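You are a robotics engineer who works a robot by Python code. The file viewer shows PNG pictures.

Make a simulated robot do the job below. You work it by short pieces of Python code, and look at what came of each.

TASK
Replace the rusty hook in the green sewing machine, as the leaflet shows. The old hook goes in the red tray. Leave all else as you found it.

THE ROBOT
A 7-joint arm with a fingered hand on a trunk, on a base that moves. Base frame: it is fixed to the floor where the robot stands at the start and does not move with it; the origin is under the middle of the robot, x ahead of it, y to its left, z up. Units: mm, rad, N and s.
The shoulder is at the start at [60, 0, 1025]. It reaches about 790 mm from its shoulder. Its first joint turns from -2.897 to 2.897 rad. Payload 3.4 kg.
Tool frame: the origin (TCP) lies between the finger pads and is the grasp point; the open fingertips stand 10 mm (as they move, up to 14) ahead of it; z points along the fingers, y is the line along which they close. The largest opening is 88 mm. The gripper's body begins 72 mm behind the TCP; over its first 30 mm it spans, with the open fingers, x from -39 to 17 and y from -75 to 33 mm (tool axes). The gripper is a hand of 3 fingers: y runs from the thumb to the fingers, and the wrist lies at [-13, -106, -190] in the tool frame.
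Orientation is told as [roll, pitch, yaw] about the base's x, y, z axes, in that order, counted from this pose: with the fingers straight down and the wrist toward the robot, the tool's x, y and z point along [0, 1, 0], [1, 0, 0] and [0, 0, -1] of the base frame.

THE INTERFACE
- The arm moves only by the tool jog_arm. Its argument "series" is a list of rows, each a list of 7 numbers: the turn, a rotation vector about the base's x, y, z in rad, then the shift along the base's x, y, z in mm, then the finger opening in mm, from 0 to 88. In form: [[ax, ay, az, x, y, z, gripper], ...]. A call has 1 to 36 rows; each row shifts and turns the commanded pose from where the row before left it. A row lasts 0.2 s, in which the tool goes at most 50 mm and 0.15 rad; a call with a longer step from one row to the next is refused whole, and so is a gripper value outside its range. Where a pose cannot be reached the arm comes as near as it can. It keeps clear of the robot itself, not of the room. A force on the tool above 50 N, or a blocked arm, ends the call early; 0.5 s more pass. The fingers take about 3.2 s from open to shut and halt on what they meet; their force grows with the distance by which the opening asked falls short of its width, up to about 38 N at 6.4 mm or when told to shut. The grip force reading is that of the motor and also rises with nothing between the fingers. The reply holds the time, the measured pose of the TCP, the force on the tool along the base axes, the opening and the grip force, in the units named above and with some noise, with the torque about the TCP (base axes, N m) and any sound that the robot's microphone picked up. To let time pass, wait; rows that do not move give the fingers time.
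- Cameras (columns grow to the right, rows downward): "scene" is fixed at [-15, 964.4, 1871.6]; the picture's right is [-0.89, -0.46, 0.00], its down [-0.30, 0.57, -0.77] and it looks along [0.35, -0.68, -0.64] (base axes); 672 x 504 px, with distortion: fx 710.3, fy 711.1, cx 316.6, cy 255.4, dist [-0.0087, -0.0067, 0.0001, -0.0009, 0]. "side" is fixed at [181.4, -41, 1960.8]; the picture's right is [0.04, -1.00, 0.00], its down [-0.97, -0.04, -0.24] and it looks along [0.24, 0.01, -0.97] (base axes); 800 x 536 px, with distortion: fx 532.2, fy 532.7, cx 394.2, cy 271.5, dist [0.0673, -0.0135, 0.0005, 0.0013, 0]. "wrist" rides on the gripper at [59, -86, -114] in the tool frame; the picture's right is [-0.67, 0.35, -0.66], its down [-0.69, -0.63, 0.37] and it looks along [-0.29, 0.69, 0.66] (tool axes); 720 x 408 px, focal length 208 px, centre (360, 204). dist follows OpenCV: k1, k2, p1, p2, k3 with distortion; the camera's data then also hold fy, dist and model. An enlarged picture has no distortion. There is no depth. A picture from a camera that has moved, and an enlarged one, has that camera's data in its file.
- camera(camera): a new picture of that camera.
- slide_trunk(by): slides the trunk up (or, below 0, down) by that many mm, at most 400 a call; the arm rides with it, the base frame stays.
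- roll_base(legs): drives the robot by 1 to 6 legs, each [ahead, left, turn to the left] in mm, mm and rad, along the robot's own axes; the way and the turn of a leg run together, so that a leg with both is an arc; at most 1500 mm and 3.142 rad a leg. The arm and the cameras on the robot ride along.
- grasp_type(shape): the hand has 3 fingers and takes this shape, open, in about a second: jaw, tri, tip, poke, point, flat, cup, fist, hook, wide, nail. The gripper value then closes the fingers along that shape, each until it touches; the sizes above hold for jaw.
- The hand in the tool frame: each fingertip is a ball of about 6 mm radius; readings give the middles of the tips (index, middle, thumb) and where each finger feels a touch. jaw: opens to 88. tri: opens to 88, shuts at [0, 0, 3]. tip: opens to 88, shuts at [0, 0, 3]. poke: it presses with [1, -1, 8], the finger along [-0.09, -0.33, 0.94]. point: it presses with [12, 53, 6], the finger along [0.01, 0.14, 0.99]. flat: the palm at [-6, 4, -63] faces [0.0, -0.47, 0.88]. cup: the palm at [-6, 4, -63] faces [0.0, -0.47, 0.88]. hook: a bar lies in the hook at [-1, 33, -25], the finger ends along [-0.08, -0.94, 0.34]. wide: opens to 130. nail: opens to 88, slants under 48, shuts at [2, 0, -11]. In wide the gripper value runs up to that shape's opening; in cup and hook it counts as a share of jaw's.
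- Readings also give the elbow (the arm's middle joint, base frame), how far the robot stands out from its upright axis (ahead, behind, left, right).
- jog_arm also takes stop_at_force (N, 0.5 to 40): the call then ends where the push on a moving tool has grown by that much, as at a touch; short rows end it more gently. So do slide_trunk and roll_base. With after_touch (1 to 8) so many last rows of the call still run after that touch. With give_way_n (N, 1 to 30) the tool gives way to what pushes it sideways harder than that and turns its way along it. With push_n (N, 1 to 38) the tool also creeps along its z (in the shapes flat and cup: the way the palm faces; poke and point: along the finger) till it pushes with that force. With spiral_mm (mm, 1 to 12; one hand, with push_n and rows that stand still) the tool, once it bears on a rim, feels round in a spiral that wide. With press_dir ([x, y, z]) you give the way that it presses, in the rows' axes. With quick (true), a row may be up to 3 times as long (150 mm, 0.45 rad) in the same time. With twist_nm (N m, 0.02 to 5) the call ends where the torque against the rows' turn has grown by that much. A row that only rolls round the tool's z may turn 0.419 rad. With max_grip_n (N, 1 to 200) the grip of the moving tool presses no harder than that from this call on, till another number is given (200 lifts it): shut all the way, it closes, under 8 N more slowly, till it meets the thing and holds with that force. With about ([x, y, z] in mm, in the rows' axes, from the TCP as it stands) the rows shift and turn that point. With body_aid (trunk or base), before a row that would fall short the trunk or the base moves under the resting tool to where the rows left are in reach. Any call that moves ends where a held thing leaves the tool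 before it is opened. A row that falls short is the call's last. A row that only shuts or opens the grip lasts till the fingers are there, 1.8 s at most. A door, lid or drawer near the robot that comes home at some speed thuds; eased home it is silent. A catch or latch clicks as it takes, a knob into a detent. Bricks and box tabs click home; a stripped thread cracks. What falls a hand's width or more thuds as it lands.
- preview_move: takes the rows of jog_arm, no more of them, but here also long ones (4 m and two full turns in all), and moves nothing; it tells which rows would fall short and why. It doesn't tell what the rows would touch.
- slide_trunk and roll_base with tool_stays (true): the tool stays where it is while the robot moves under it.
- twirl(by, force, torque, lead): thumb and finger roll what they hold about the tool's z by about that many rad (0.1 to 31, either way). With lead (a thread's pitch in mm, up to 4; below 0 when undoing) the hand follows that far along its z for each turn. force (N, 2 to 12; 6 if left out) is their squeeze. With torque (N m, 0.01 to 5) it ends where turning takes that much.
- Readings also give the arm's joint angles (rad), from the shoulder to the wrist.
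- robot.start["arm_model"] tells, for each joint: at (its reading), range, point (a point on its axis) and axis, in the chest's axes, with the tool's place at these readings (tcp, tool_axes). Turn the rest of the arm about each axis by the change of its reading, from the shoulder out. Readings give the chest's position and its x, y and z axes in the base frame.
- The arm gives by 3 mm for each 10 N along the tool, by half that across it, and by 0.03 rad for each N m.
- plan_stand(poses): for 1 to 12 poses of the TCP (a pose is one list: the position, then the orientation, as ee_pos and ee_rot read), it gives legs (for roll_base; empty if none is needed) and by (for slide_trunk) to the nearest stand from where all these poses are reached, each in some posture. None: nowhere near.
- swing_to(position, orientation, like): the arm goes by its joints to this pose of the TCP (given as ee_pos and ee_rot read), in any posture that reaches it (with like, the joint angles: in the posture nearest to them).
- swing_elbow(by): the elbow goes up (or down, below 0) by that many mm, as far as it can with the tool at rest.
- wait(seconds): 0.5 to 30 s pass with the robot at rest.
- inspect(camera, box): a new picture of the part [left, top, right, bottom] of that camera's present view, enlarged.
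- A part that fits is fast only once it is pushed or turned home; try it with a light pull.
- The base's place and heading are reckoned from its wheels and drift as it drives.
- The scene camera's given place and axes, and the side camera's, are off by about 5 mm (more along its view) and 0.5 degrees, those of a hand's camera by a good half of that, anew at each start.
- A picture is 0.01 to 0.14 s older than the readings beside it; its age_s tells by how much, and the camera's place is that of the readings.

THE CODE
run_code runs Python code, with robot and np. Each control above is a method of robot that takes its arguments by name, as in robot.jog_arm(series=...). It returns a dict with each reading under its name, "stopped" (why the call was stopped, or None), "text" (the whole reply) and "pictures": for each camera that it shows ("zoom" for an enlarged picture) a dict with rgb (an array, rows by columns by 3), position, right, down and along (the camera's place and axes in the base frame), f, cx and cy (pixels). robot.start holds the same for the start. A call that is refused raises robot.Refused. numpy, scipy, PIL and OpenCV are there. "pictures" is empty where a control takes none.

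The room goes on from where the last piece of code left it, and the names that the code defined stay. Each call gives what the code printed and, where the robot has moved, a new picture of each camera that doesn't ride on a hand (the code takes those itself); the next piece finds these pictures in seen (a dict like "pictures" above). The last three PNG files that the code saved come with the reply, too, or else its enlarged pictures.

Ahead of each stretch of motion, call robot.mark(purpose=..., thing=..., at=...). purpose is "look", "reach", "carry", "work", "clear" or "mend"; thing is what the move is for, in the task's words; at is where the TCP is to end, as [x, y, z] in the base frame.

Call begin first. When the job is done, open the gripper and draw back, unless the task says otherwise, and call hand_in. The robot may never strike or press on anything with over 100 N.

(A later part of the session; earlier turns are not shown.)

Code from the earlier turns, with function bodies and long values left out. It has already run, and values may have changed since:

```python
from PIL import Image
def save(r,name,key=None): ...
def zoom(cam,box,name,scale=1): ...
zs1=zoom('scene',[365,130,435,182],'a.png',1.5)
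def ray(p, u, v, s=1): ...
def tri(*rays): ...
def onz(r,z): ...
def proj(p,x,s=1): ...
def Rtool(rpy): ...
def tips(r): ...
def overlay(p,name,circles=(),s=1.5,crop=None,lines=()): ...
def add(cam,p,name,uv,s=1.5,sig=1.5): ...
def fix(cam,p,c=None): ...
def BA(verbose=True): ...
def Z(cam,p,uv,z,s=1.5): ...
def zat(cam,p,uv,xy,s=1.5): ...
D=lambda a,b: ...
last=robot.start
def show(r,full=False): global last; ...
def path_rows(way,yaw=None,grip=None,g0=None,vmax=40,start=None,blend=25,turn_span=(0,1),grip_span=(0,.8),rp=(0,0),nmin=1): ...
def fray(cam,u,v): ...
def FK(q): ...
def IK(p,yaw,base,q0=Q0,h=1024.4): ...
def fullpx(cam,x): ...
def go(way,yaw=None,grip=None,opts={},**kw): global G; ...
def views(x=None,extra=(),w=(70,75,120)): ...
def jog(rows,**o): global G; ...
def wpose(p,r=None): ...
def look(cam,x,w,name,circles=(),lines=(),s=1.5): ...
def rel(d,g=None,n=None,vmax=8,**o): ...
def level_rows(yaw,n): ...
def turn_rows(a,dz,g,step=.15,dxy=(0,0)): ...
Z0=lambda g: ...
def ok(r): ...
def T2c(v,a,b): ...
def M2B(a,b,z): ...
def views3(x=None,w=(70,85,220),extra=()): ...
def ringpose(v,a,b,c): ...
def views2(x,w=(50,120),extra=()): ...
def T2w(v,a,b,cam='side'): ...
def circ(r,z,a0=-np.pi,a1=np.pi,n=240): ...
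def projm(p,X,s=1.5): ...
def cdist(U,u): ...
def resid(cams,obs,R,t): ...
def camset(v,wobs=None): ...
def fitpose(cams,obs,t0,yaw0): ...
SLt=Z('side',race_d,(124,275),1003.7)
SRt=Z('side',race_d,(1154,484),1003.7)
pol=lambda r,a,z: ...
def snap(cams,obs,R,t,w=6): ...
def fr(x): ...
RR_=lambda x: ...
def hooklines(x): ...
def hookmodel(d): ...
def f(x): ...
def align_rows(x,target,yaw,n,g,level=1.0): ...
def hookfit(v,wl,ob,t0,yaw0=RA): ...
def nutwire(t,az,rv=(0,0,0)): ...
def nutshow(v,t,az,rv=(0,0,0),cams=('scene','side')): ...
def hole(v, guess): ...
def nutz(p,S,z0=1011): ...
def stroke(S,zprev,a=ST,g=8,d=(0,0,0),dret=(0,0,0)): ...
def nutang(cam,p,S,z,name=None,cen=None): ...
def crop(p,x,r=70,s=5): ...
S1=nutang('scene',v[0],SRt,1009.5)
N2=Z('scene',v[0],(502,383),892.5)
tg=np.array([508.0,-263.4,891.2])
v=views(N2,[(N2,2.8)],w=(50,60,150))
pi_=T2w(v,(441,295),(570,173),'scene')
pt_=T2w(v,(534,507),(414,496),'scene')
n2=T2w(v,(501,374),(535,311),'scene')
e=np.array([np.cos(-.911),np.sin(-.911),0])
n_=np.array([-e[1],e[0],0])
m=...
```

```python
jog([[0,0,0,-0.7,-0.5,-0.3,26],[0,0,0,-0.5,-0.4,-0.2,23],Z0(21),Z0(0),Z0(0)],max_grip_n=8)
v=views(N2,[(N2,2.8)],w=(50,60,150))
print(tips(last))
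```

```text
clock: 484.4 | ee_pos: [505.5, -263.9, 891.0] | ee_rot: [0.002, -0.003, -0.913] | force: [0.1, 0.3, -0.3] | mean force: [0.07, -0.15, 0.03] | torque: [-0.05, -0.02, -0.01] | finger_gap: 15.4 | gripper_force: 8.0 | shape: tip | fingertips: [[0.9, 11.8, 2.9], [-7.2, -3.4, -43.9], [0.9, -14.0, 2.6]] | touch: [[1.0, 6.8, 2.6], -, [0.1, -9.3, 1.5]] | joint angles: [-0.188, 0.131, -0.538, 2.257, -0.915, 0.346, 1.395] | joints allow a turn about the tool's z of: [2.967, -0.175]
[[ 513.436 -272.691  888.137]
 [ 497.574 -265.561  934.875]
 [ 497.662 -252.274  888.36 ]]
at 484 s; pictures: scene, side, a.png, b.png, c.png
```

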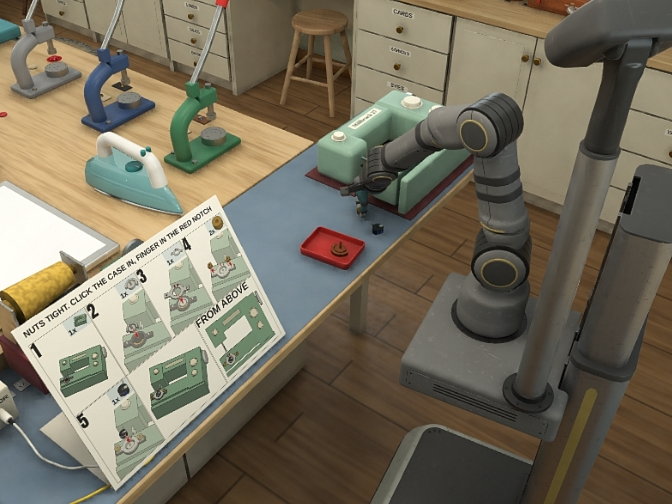

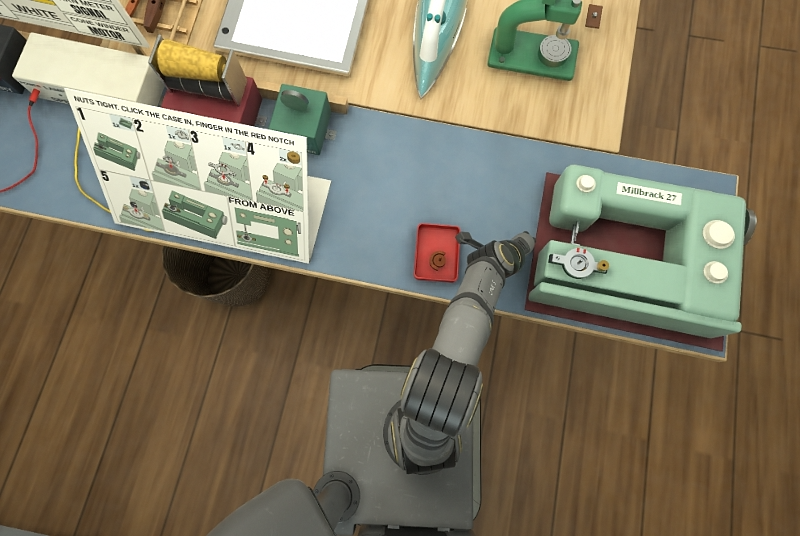

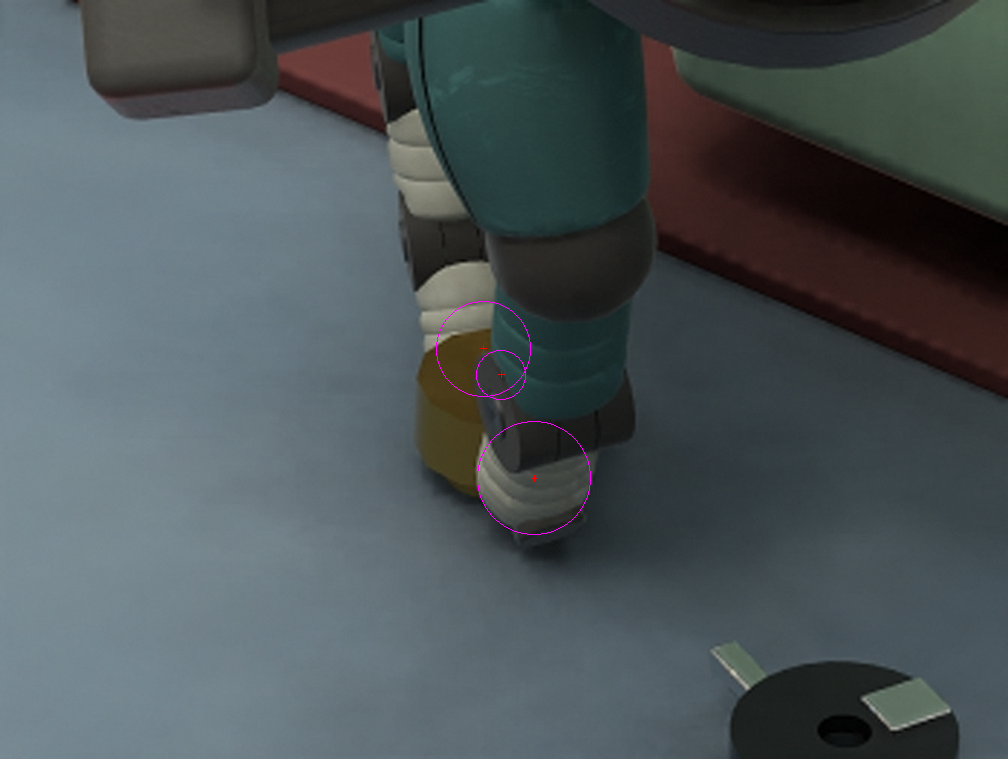

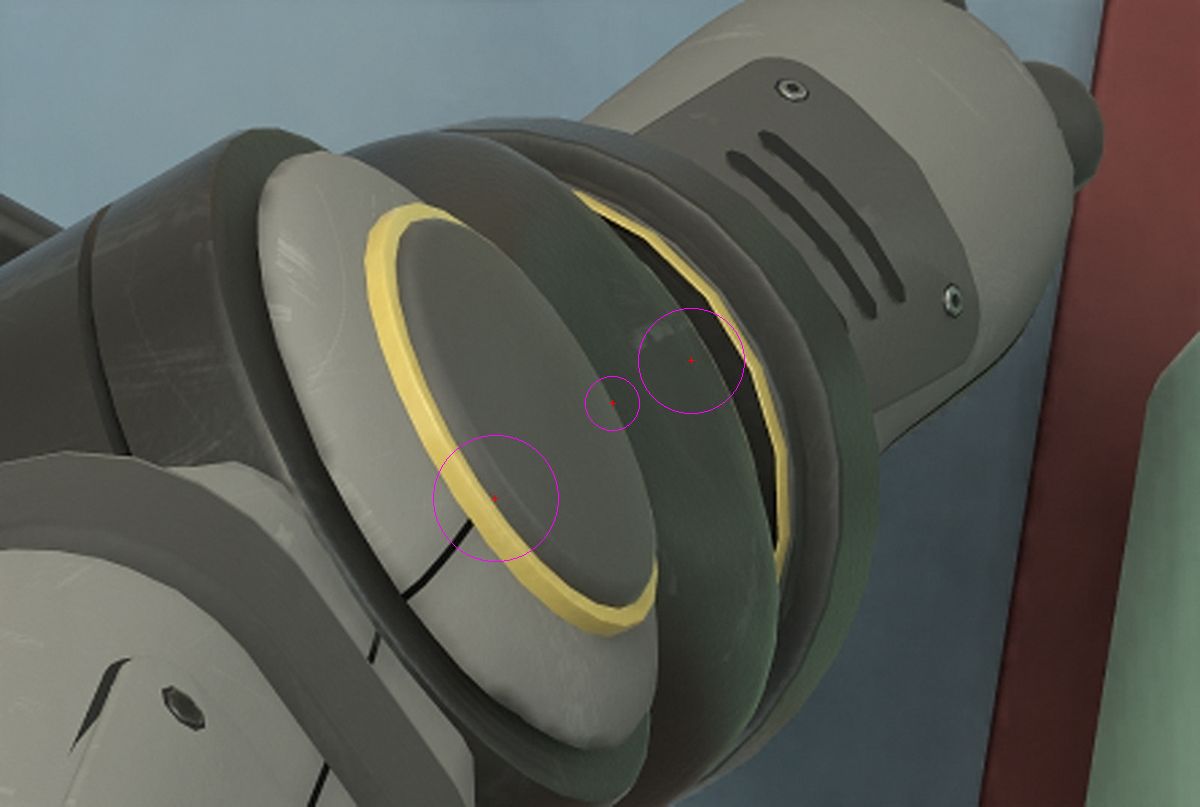

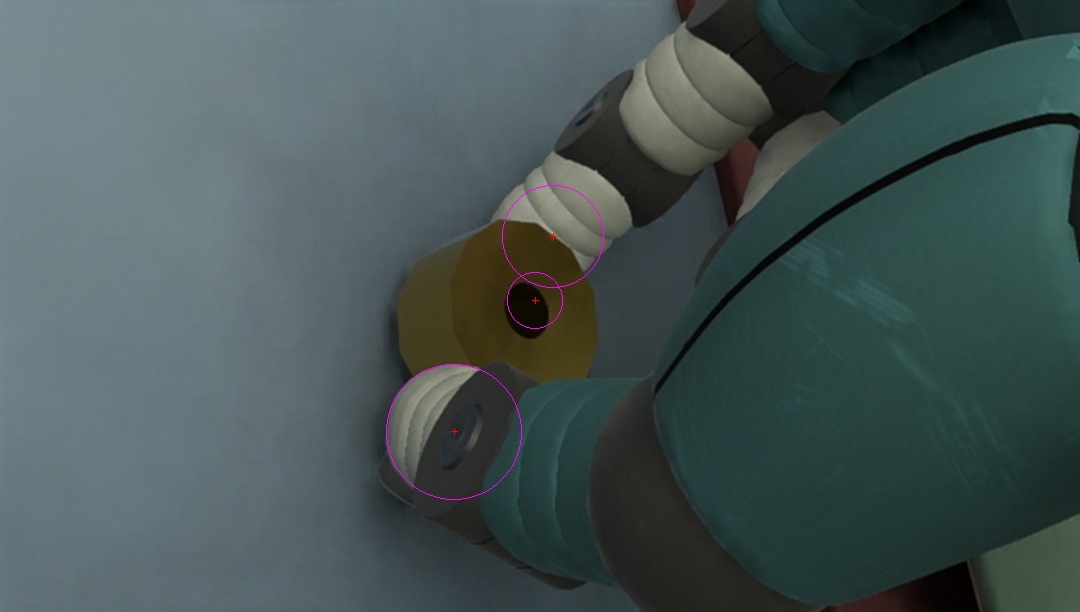

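```python
robot.mark(purpose='carry',thing='second brass nut',at=[470.9,-326.5,1019])
p=np.array(last['ee_pos']);off=np.array([-1.0,0.3,0])
way=[[p[0],p[1],1045],np.array([SLt[0],SLt[1],1048])+off,np.array([SLt[0],SLt[1],1019.5])+off]
rows=path_rows(way,1.35,0,0,blend=35,vmax=28,turn_span=(.2,.92))
print(len(rows),robot.preview_move(series=rows+[[0,0,-np.pi/8,0,0,-1,0]]*8)['text'])
ok(go(way,1.35,0,blend=35,vmax=28,turn_span=(.2,.92)))
v=views(SLt+[0,0,8],[(SLt+[0,0,17],2.8)],w=(50,60,150))
```

```text
Traceback (most recent call last):
  File "code119", line 5, in <module>
    print(len(rows),robot.preview_move(series=rows+[[0,0,-np.pi/8,0,0,-1,0]]*8)['text'])
                    ~~~~~~~~~~~~~~~~~~^^^^^^^^^^^^^^^^^^^^^^^^^^^^^^^^^^^^^^^^^
Refused: the rows must be a list of 1 to 36 entries
at 484 s; pictures: none, as the robot has not moved
```

```python
d=way[2]-p
pv=robot.preview_move(series=[[0,0,1.3,0,0,154,0],[0,0,0.963,float(d[0]),float(d[1]),0,0],[0,0,0,0,0,-36,0]]+[[0,0,-np.pi/4,0,0,0,0]]*4)['text'];print(pv)
assert 'every row is in reach' in pv
ok(go(way,1.35,0,blend=35,vmax=28,turn_span=(.1,.97)))
v=views(SLt+[0,0,8],[(SLt+[0,0,17],2.8)],w=(50,60,150))
```

```text
every row is in reach
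fingertips at the last pose, as now bent (base frame): [[469.0, -337.0, 1006.0], [465.0, -322.0, 1053.0], [474.0, -312.0, 1007.0]]
clock: 490.1 | ee_pos: [470.7, -325.5, 1018.1] | ee_rot: [-0.002, -0.001, 1.354] | force: [0.7, 0.5, 0.4] | torque: [0.01, 0.02, 0.0] | finger_gap: 15.2 | gripper_force: 8.6 | shape: tip | fingertips: [[0.9, 11.8, 2.9], [-6.8, -2.1, -49.2], [1.2, -14.2, 2.3]] | touch: [[0.7, 8.3, 3.7], -, [-0.3, -9.3, 2.0]] | joint angles: [0.328, 0.609, -0.768, 1.269, 0.85, 1.904, -2.377] | joints allow a turn about the tool's z of: [4.538, -0.349]
at 490 s; pictures: scene, side, a.png, b.png, c.png
```

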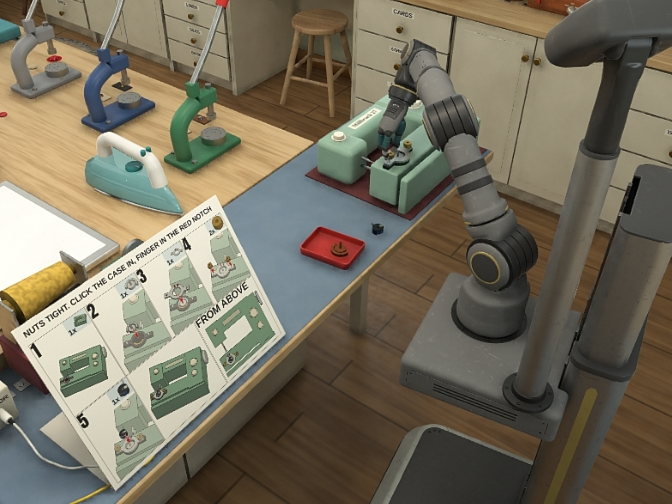

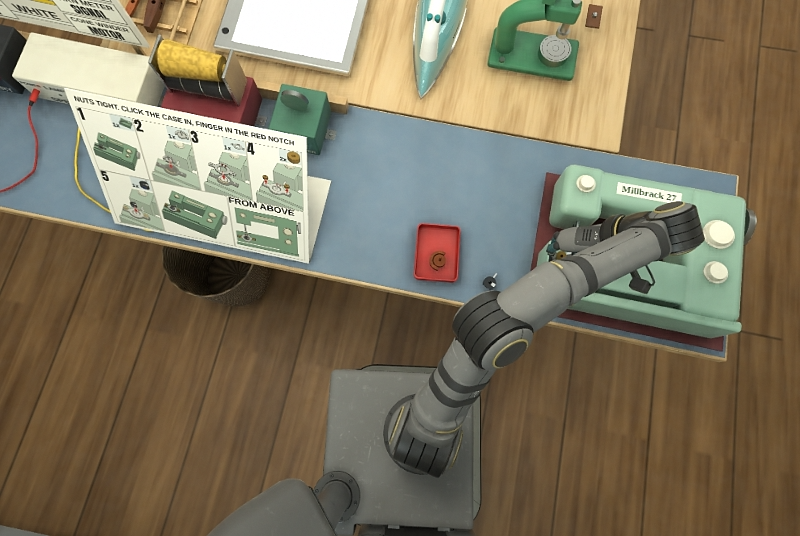

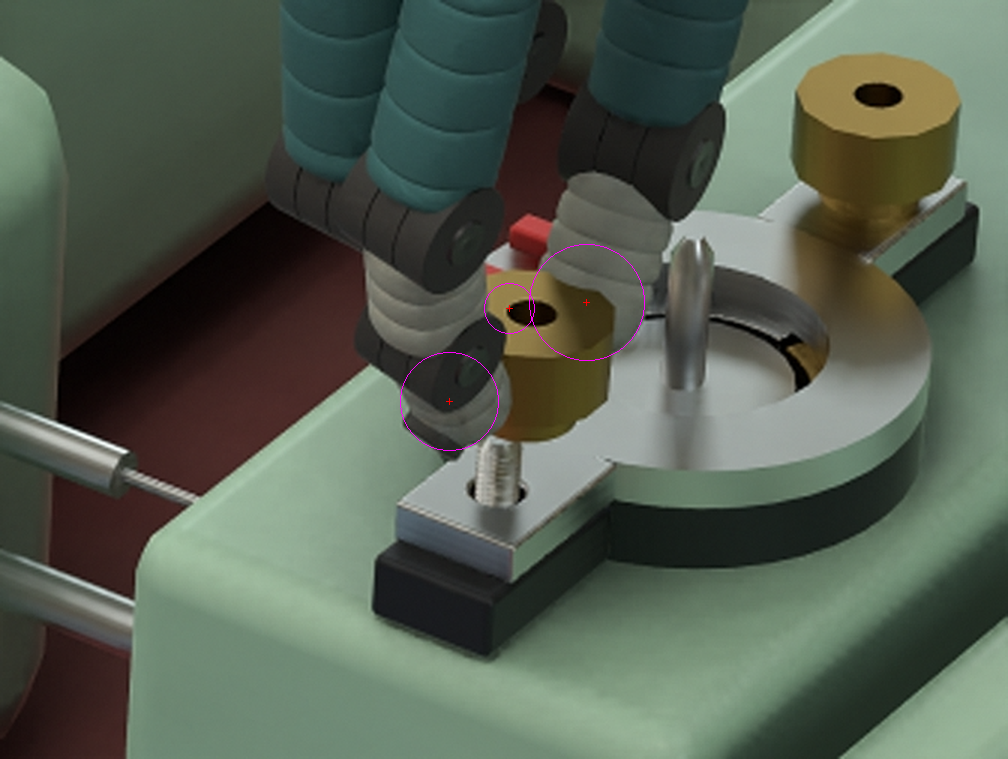

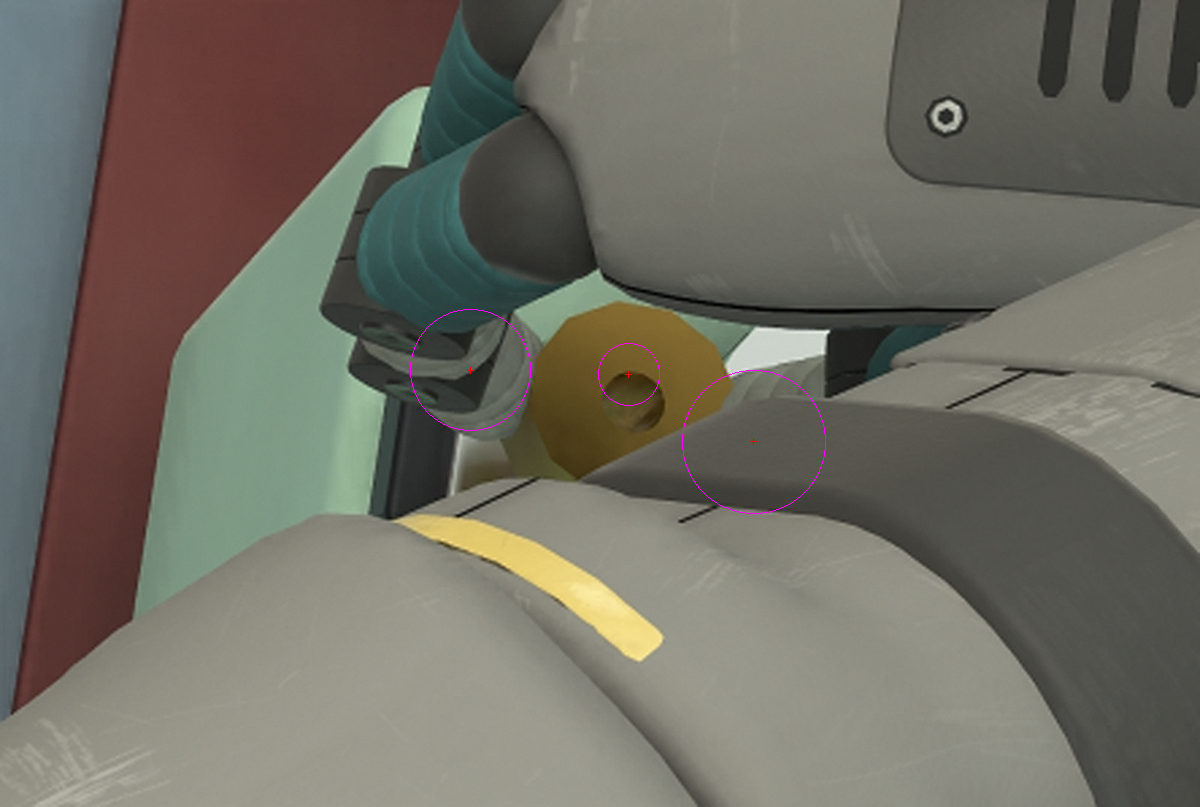

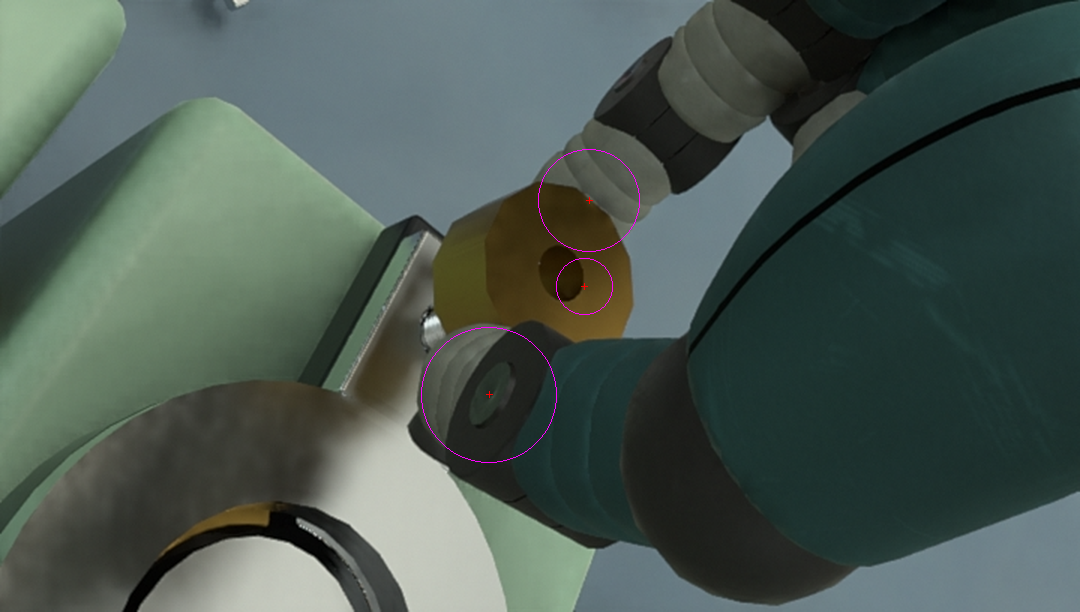

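```python
nt=T2c(v,(532,313),(633,402));print(nt,SLt-nt[0])
print(nutz(v[0],SRt,1009.5))
nutshow(v,nt[0],1.354)
```

```text
(array([ 468.278, -326.76 , 1020.743]), [0.00960285935100768, 0.009602859351002227]) [  2.598   0.267 -17.043]
(array([878. ,  94.9]), array([ 457.42, -405.62, 1009.67]), np.int64(929))
at 490 s; pictures: n.png
```

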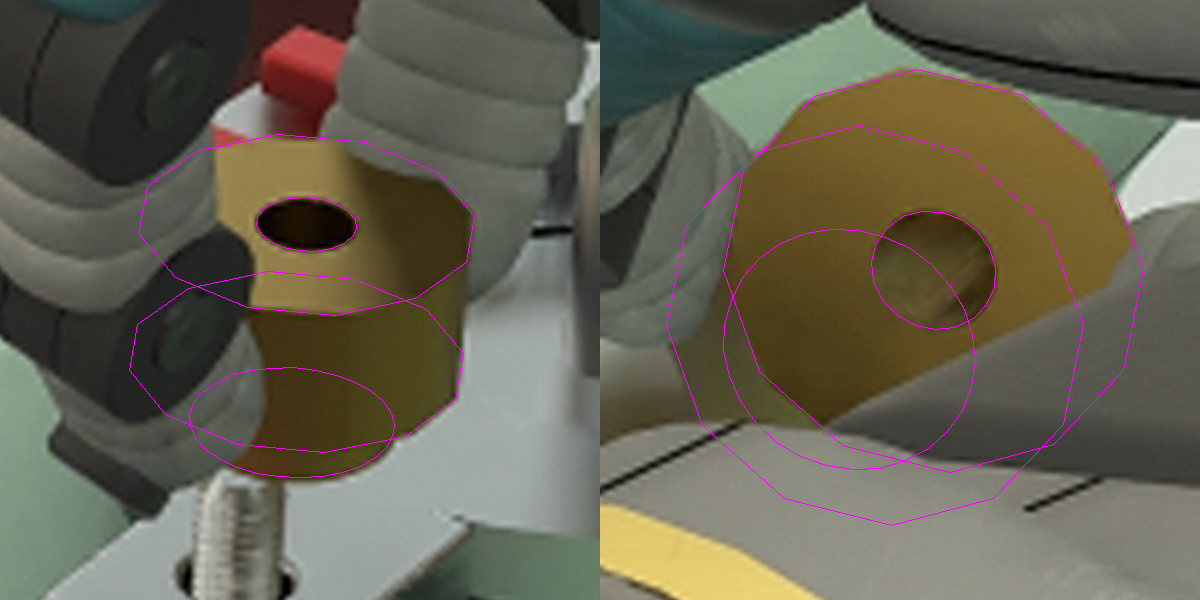

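```python
p1=look('scene',SRt+[0,0,8],50,'a.png');print(nutz(p1,SRt,1009.6))
c=onz(ray(fix('scene',zs1),335.5,252.5,1),1005)
p2=look('scene',c,70,'b.png');print(nutz(p2,SRt,1009.6))
p3=look('scene',SRt+[0,0,5],30,'b.png')
Image.fromarray((np.hstack([nutang('scene',zs1,SRt,1009.6),S1,nutang('scene',p3,SRt,1009.6)])*.7).astype(np.uint8)).save('n.png')
```

```text
(array([494.5, 398. ]), array([ 457.36, -405.64, 1009.58]), np.int64(936))
(array([612.3, 184.2]), array([ 457.43, -405.61, 1009.63]), np.int64(474))
at 490 s; pictures: a.png, b.png, n.png
```

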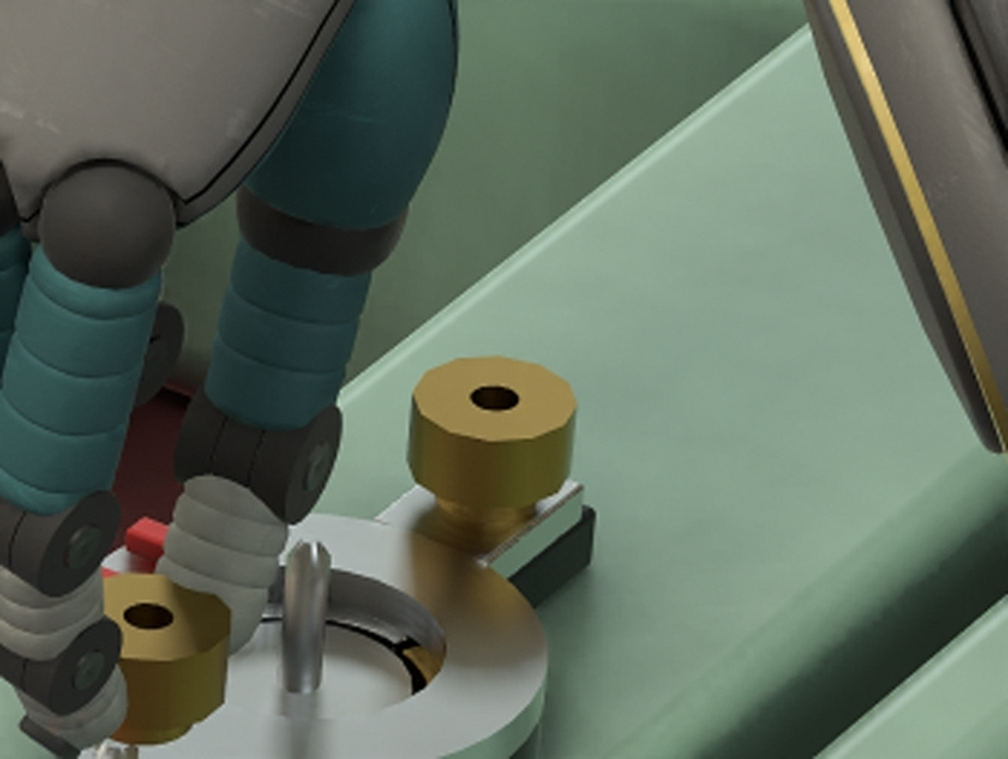

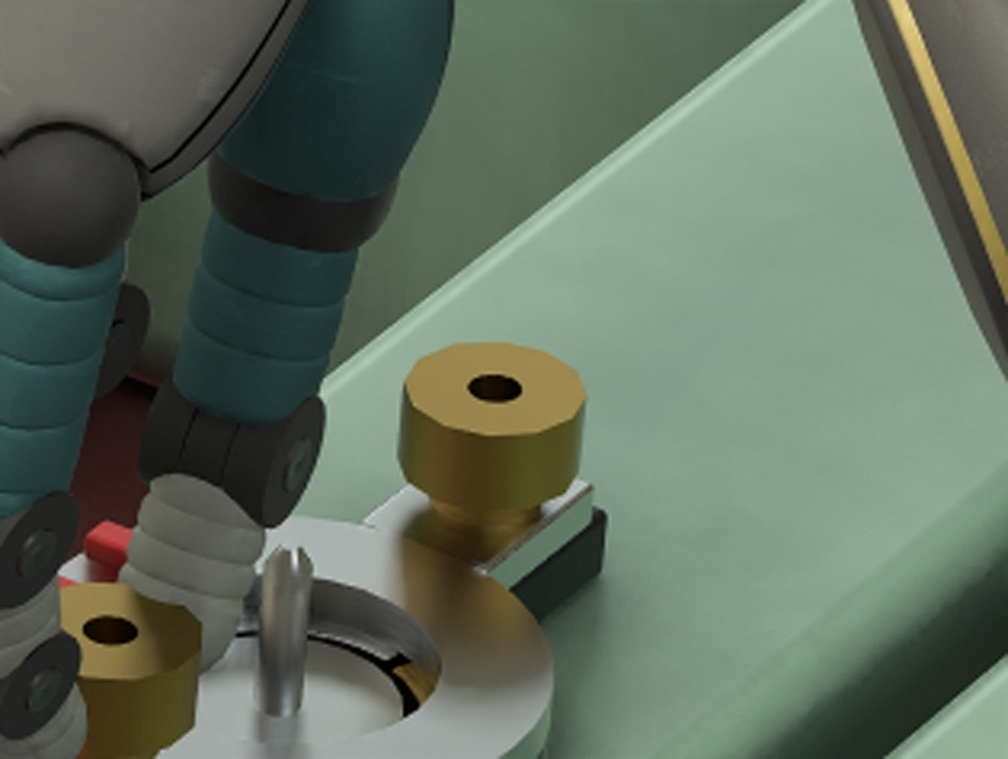

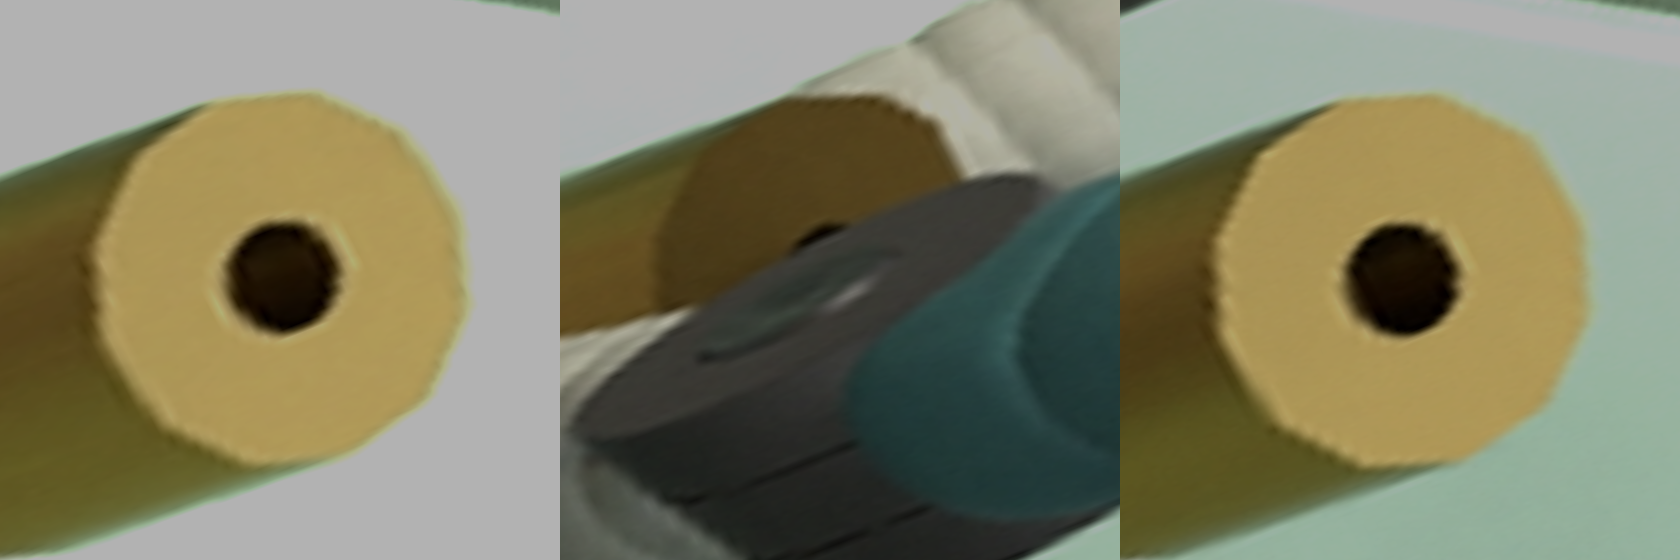

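```python
rel([2.1,0.2,-2.6],0,vmax=2.5,stop_at_force=2)
v=views(SLt+[0,0,8],[(SLt+[0,0,14.4],2.8)],w=(50,60,150))
```

```text
clock: 491.1 | ee_pos: [472.9, -325.3, 1016.4] | ee_rot: [-0.003, -0.001, 1.352] | force: [0.8, 0.2, -0.5] | torque: [-0.02, 0.02, -0.01] | finger_gap: 14.8 | gripper_force: 7.7 | shape: tip | fingertips: [[0.4, 12.7, 3.9], [-6.8, -2.1, -49.2], [1.2, -14.2, 2.3]] | touch: [[0.3, 8.3, 3.2], -, [-0.4, -9.6, 1.9]] | joint angles: [0.328, 0.618, -0.764, 1.267, 0.855, 1.897, -2.374] | joints allow a turn about the tool's z of: [4.538, -0.349]
at 491 s; pictures: scene, side, a.png, b.png, c.png
```

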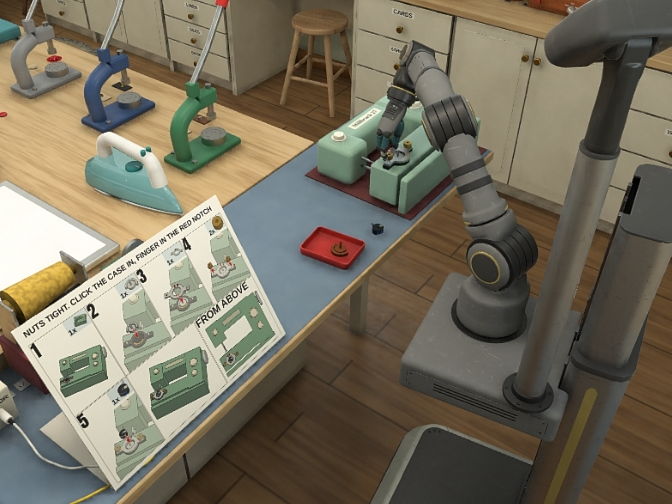

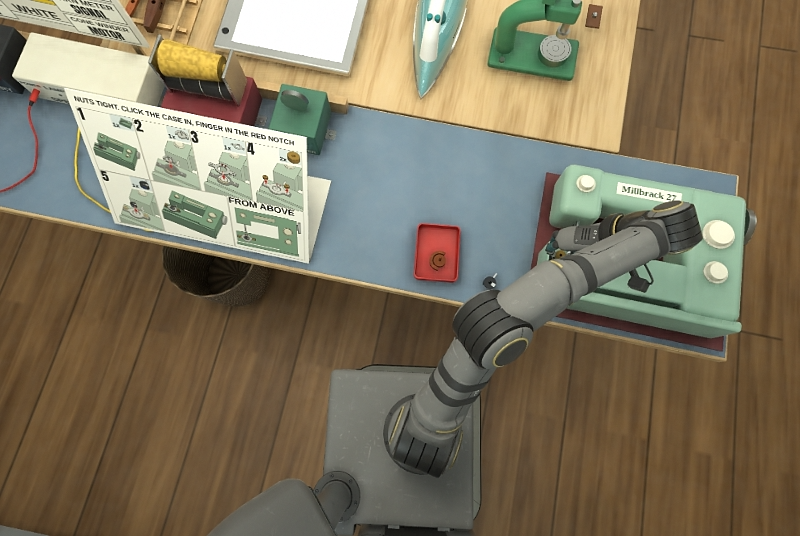

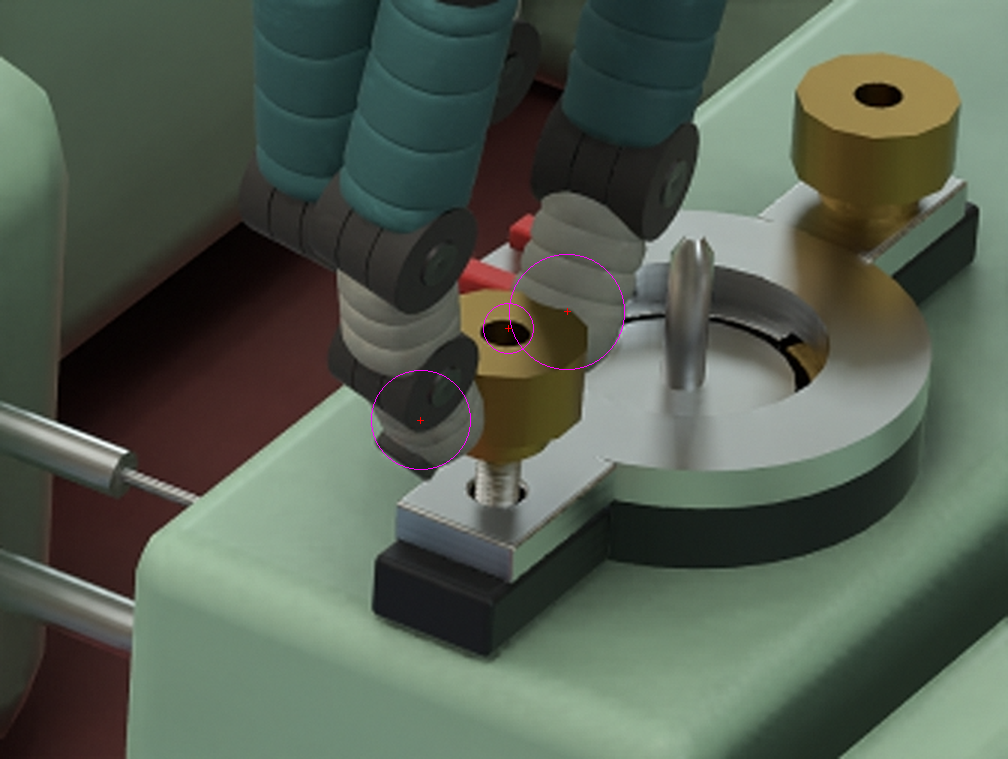

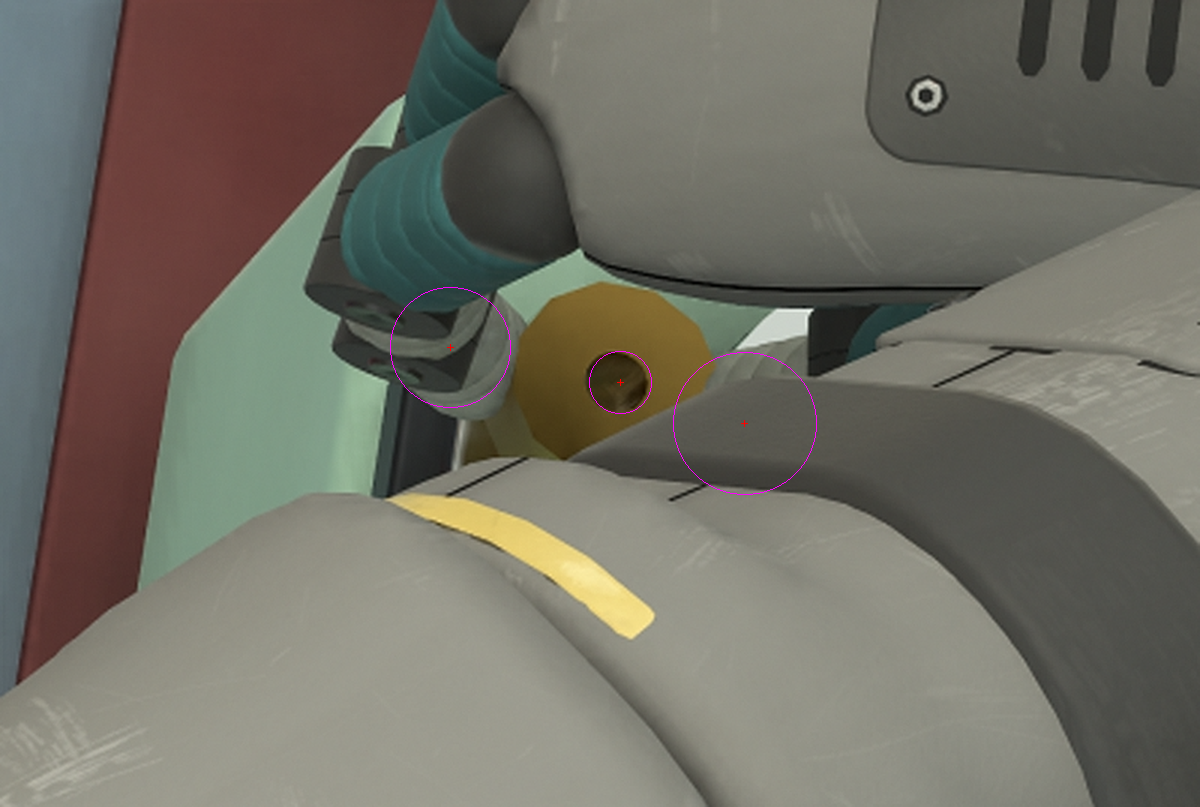

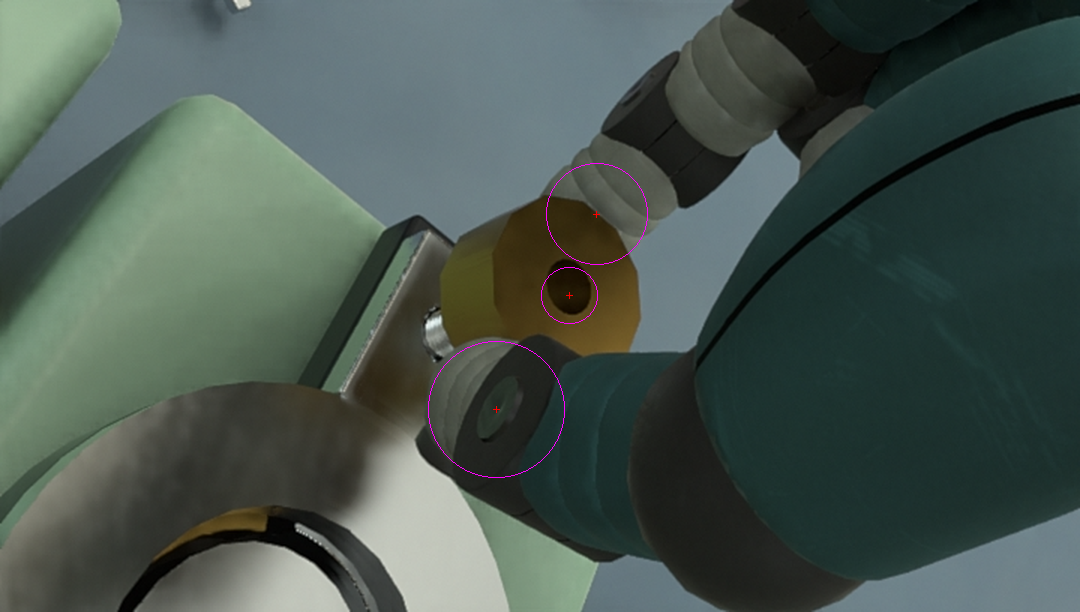

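```python
print(T2c(v,(505,333),(616,381)))
robot.mark(purpose='carry',thing='second brass nut',at=[472.5,-325.5,1010])
jog([[0,0,0,-0.1,-0.1,-1.1,0]]*2+[[0,0,0,0,0,-1.1,0]]*4+[Z0(0)],stop_at_force=2)
v=views(SLt+[0,0,8],[(SLt+[0,0,8.3],2.8)],w=(50,60,150))
print(nutz(v[0],SLt,1012))
```

```text
(array([ 471.14 , -326.25 , 1017.602]), [0.009441659507486471, 0.009441659507618163])
clock: 493.1 | ee_pos: [472.4, -326.6, 1011.5] | ee_rot: [-0.003, -0.001, 1.352] | force: [0.0, 0.0, -0.9] | torque: [-0.01, 0.03, -0.01] | finger_gap: 13.7 | gripper_force: 8.2 | shape: tip | fingertips: [[1.4, 11.6, 3.4], [-6.8, -2.1, -49.2], [1.0, -12.3, 1.7]] | touch: [[1.1, 8.5, 4.2], -, [1.2, -8.9, 2.5]] | joint angles: [0.332, 0.621, -0.761, 1.276, 0.853, 1.887, -2.384] | joints allow a turn about the tool's z of: [4.538, -0.349] | stopped in row 7: the force on the tool changed by as much as was asked; the commanded pose now lies on the row's line, as far along as the tool got
(array([497.8, 378.2]), array([ 471.59, -326.22, 1011.55]), np.int64(1438))
at 493 s; pictures: scene, side, a.png, b.png, c.png
```

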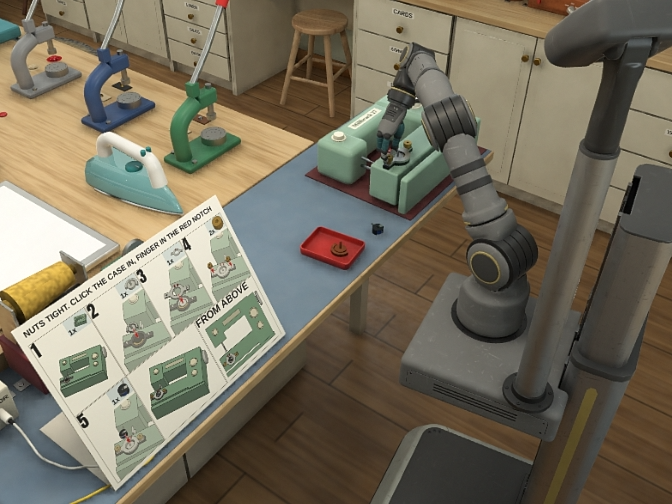

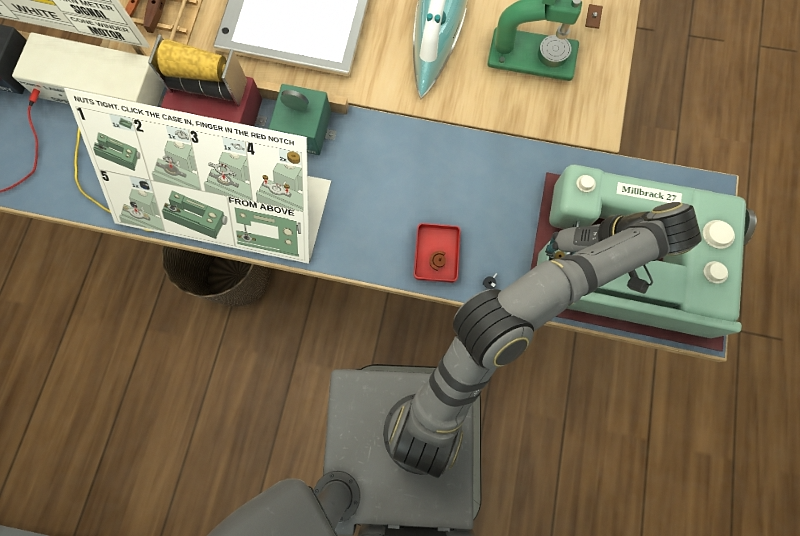

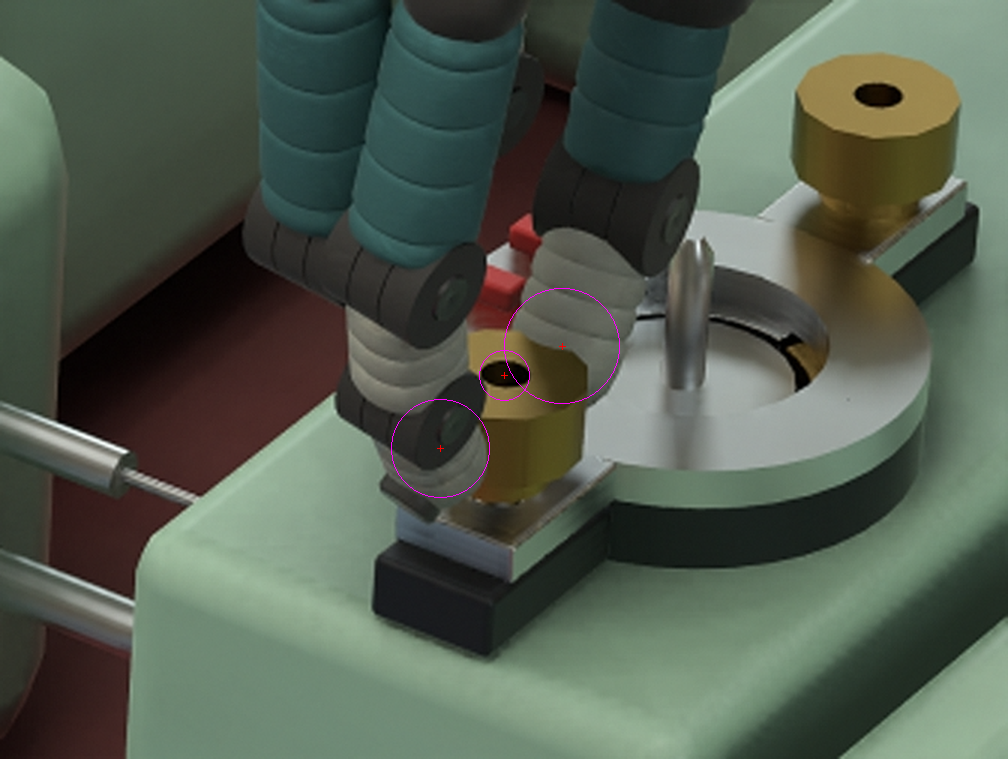

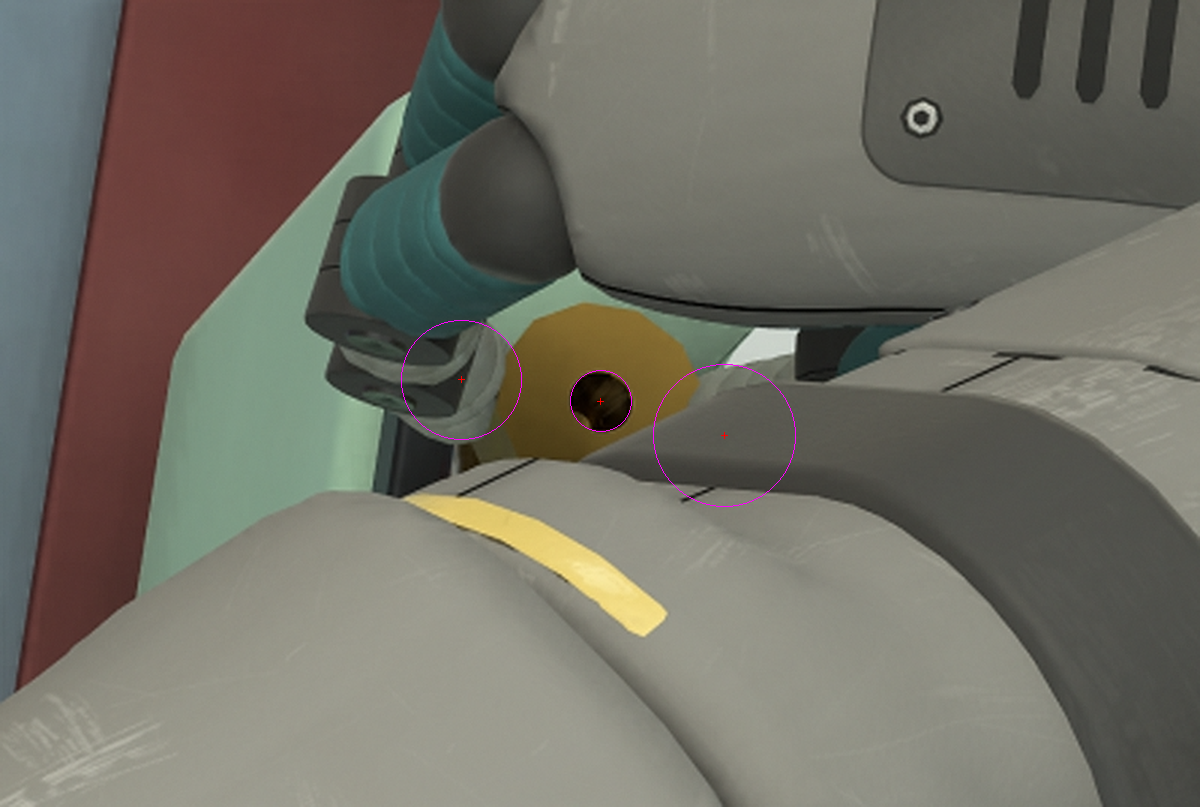

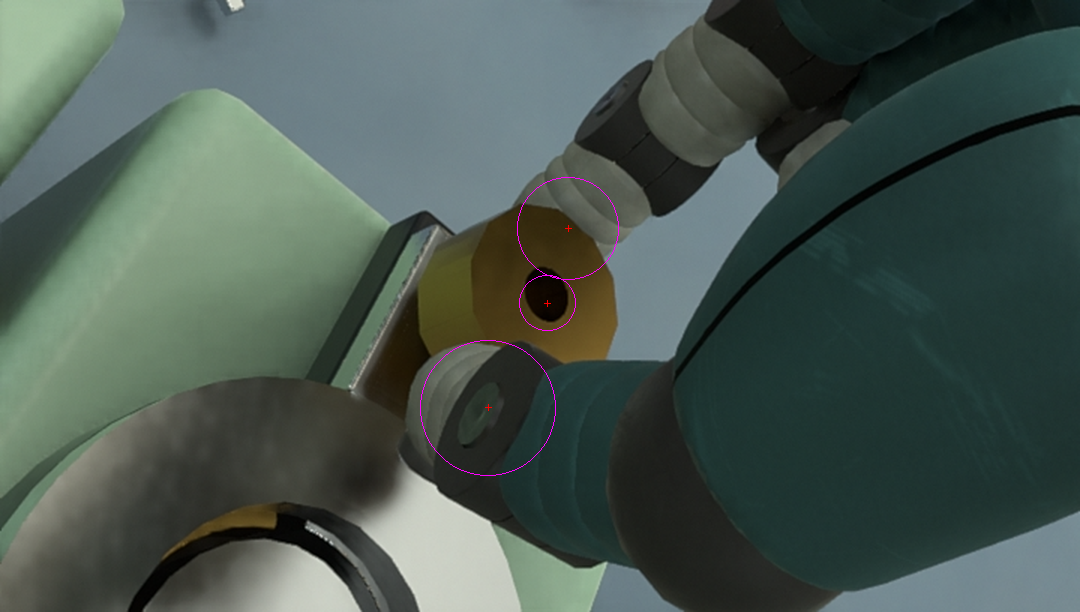

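```python
print(zat('scene',v[0],(505,374),SLt))
robot.mark(purpose='work',thing='second brass nut',at=[470.9,-326.5,1008])
r=jog(turn_rows(-np.pi,-0.8,0,step=.145),about=[-1.5,-0.4,0],twist_nm=0.15)
v=views(SLt+[0,0,8],[(SLt+[0,0,8.0],2.8)],w=(50,60,150))
```

```text
[ 470.863 -326.498 1012.161]
clock: 498.1 | ee_pos: [470.4, -326.6, 1010.9] | ee_rot: [0.0, -0.002, -1.79] | force: [1.4, -0.1, -2.1] | torque: [0.02, 0.03, -0.02] | finger_gap: 12.3 | gripper_force: 8.3 | shape: tip | fingertips: [[0.5, 12.4, 4.1], [-6.8, -2.1, -49.2], [0.4, -12.6, 2.0]] | touch: [[0.5, 7.9, 4.1], -, [0.7, -9.2, 2.5]] | joint angles: [0.141, 0.099, -0.243, 1.843, -0.674, 1.176, 1.667] | joints allow a turn about the tool's z of: [1.396, -3.491]
at 498 s; pictures: scene, side, a.png, b.png, c.png
```

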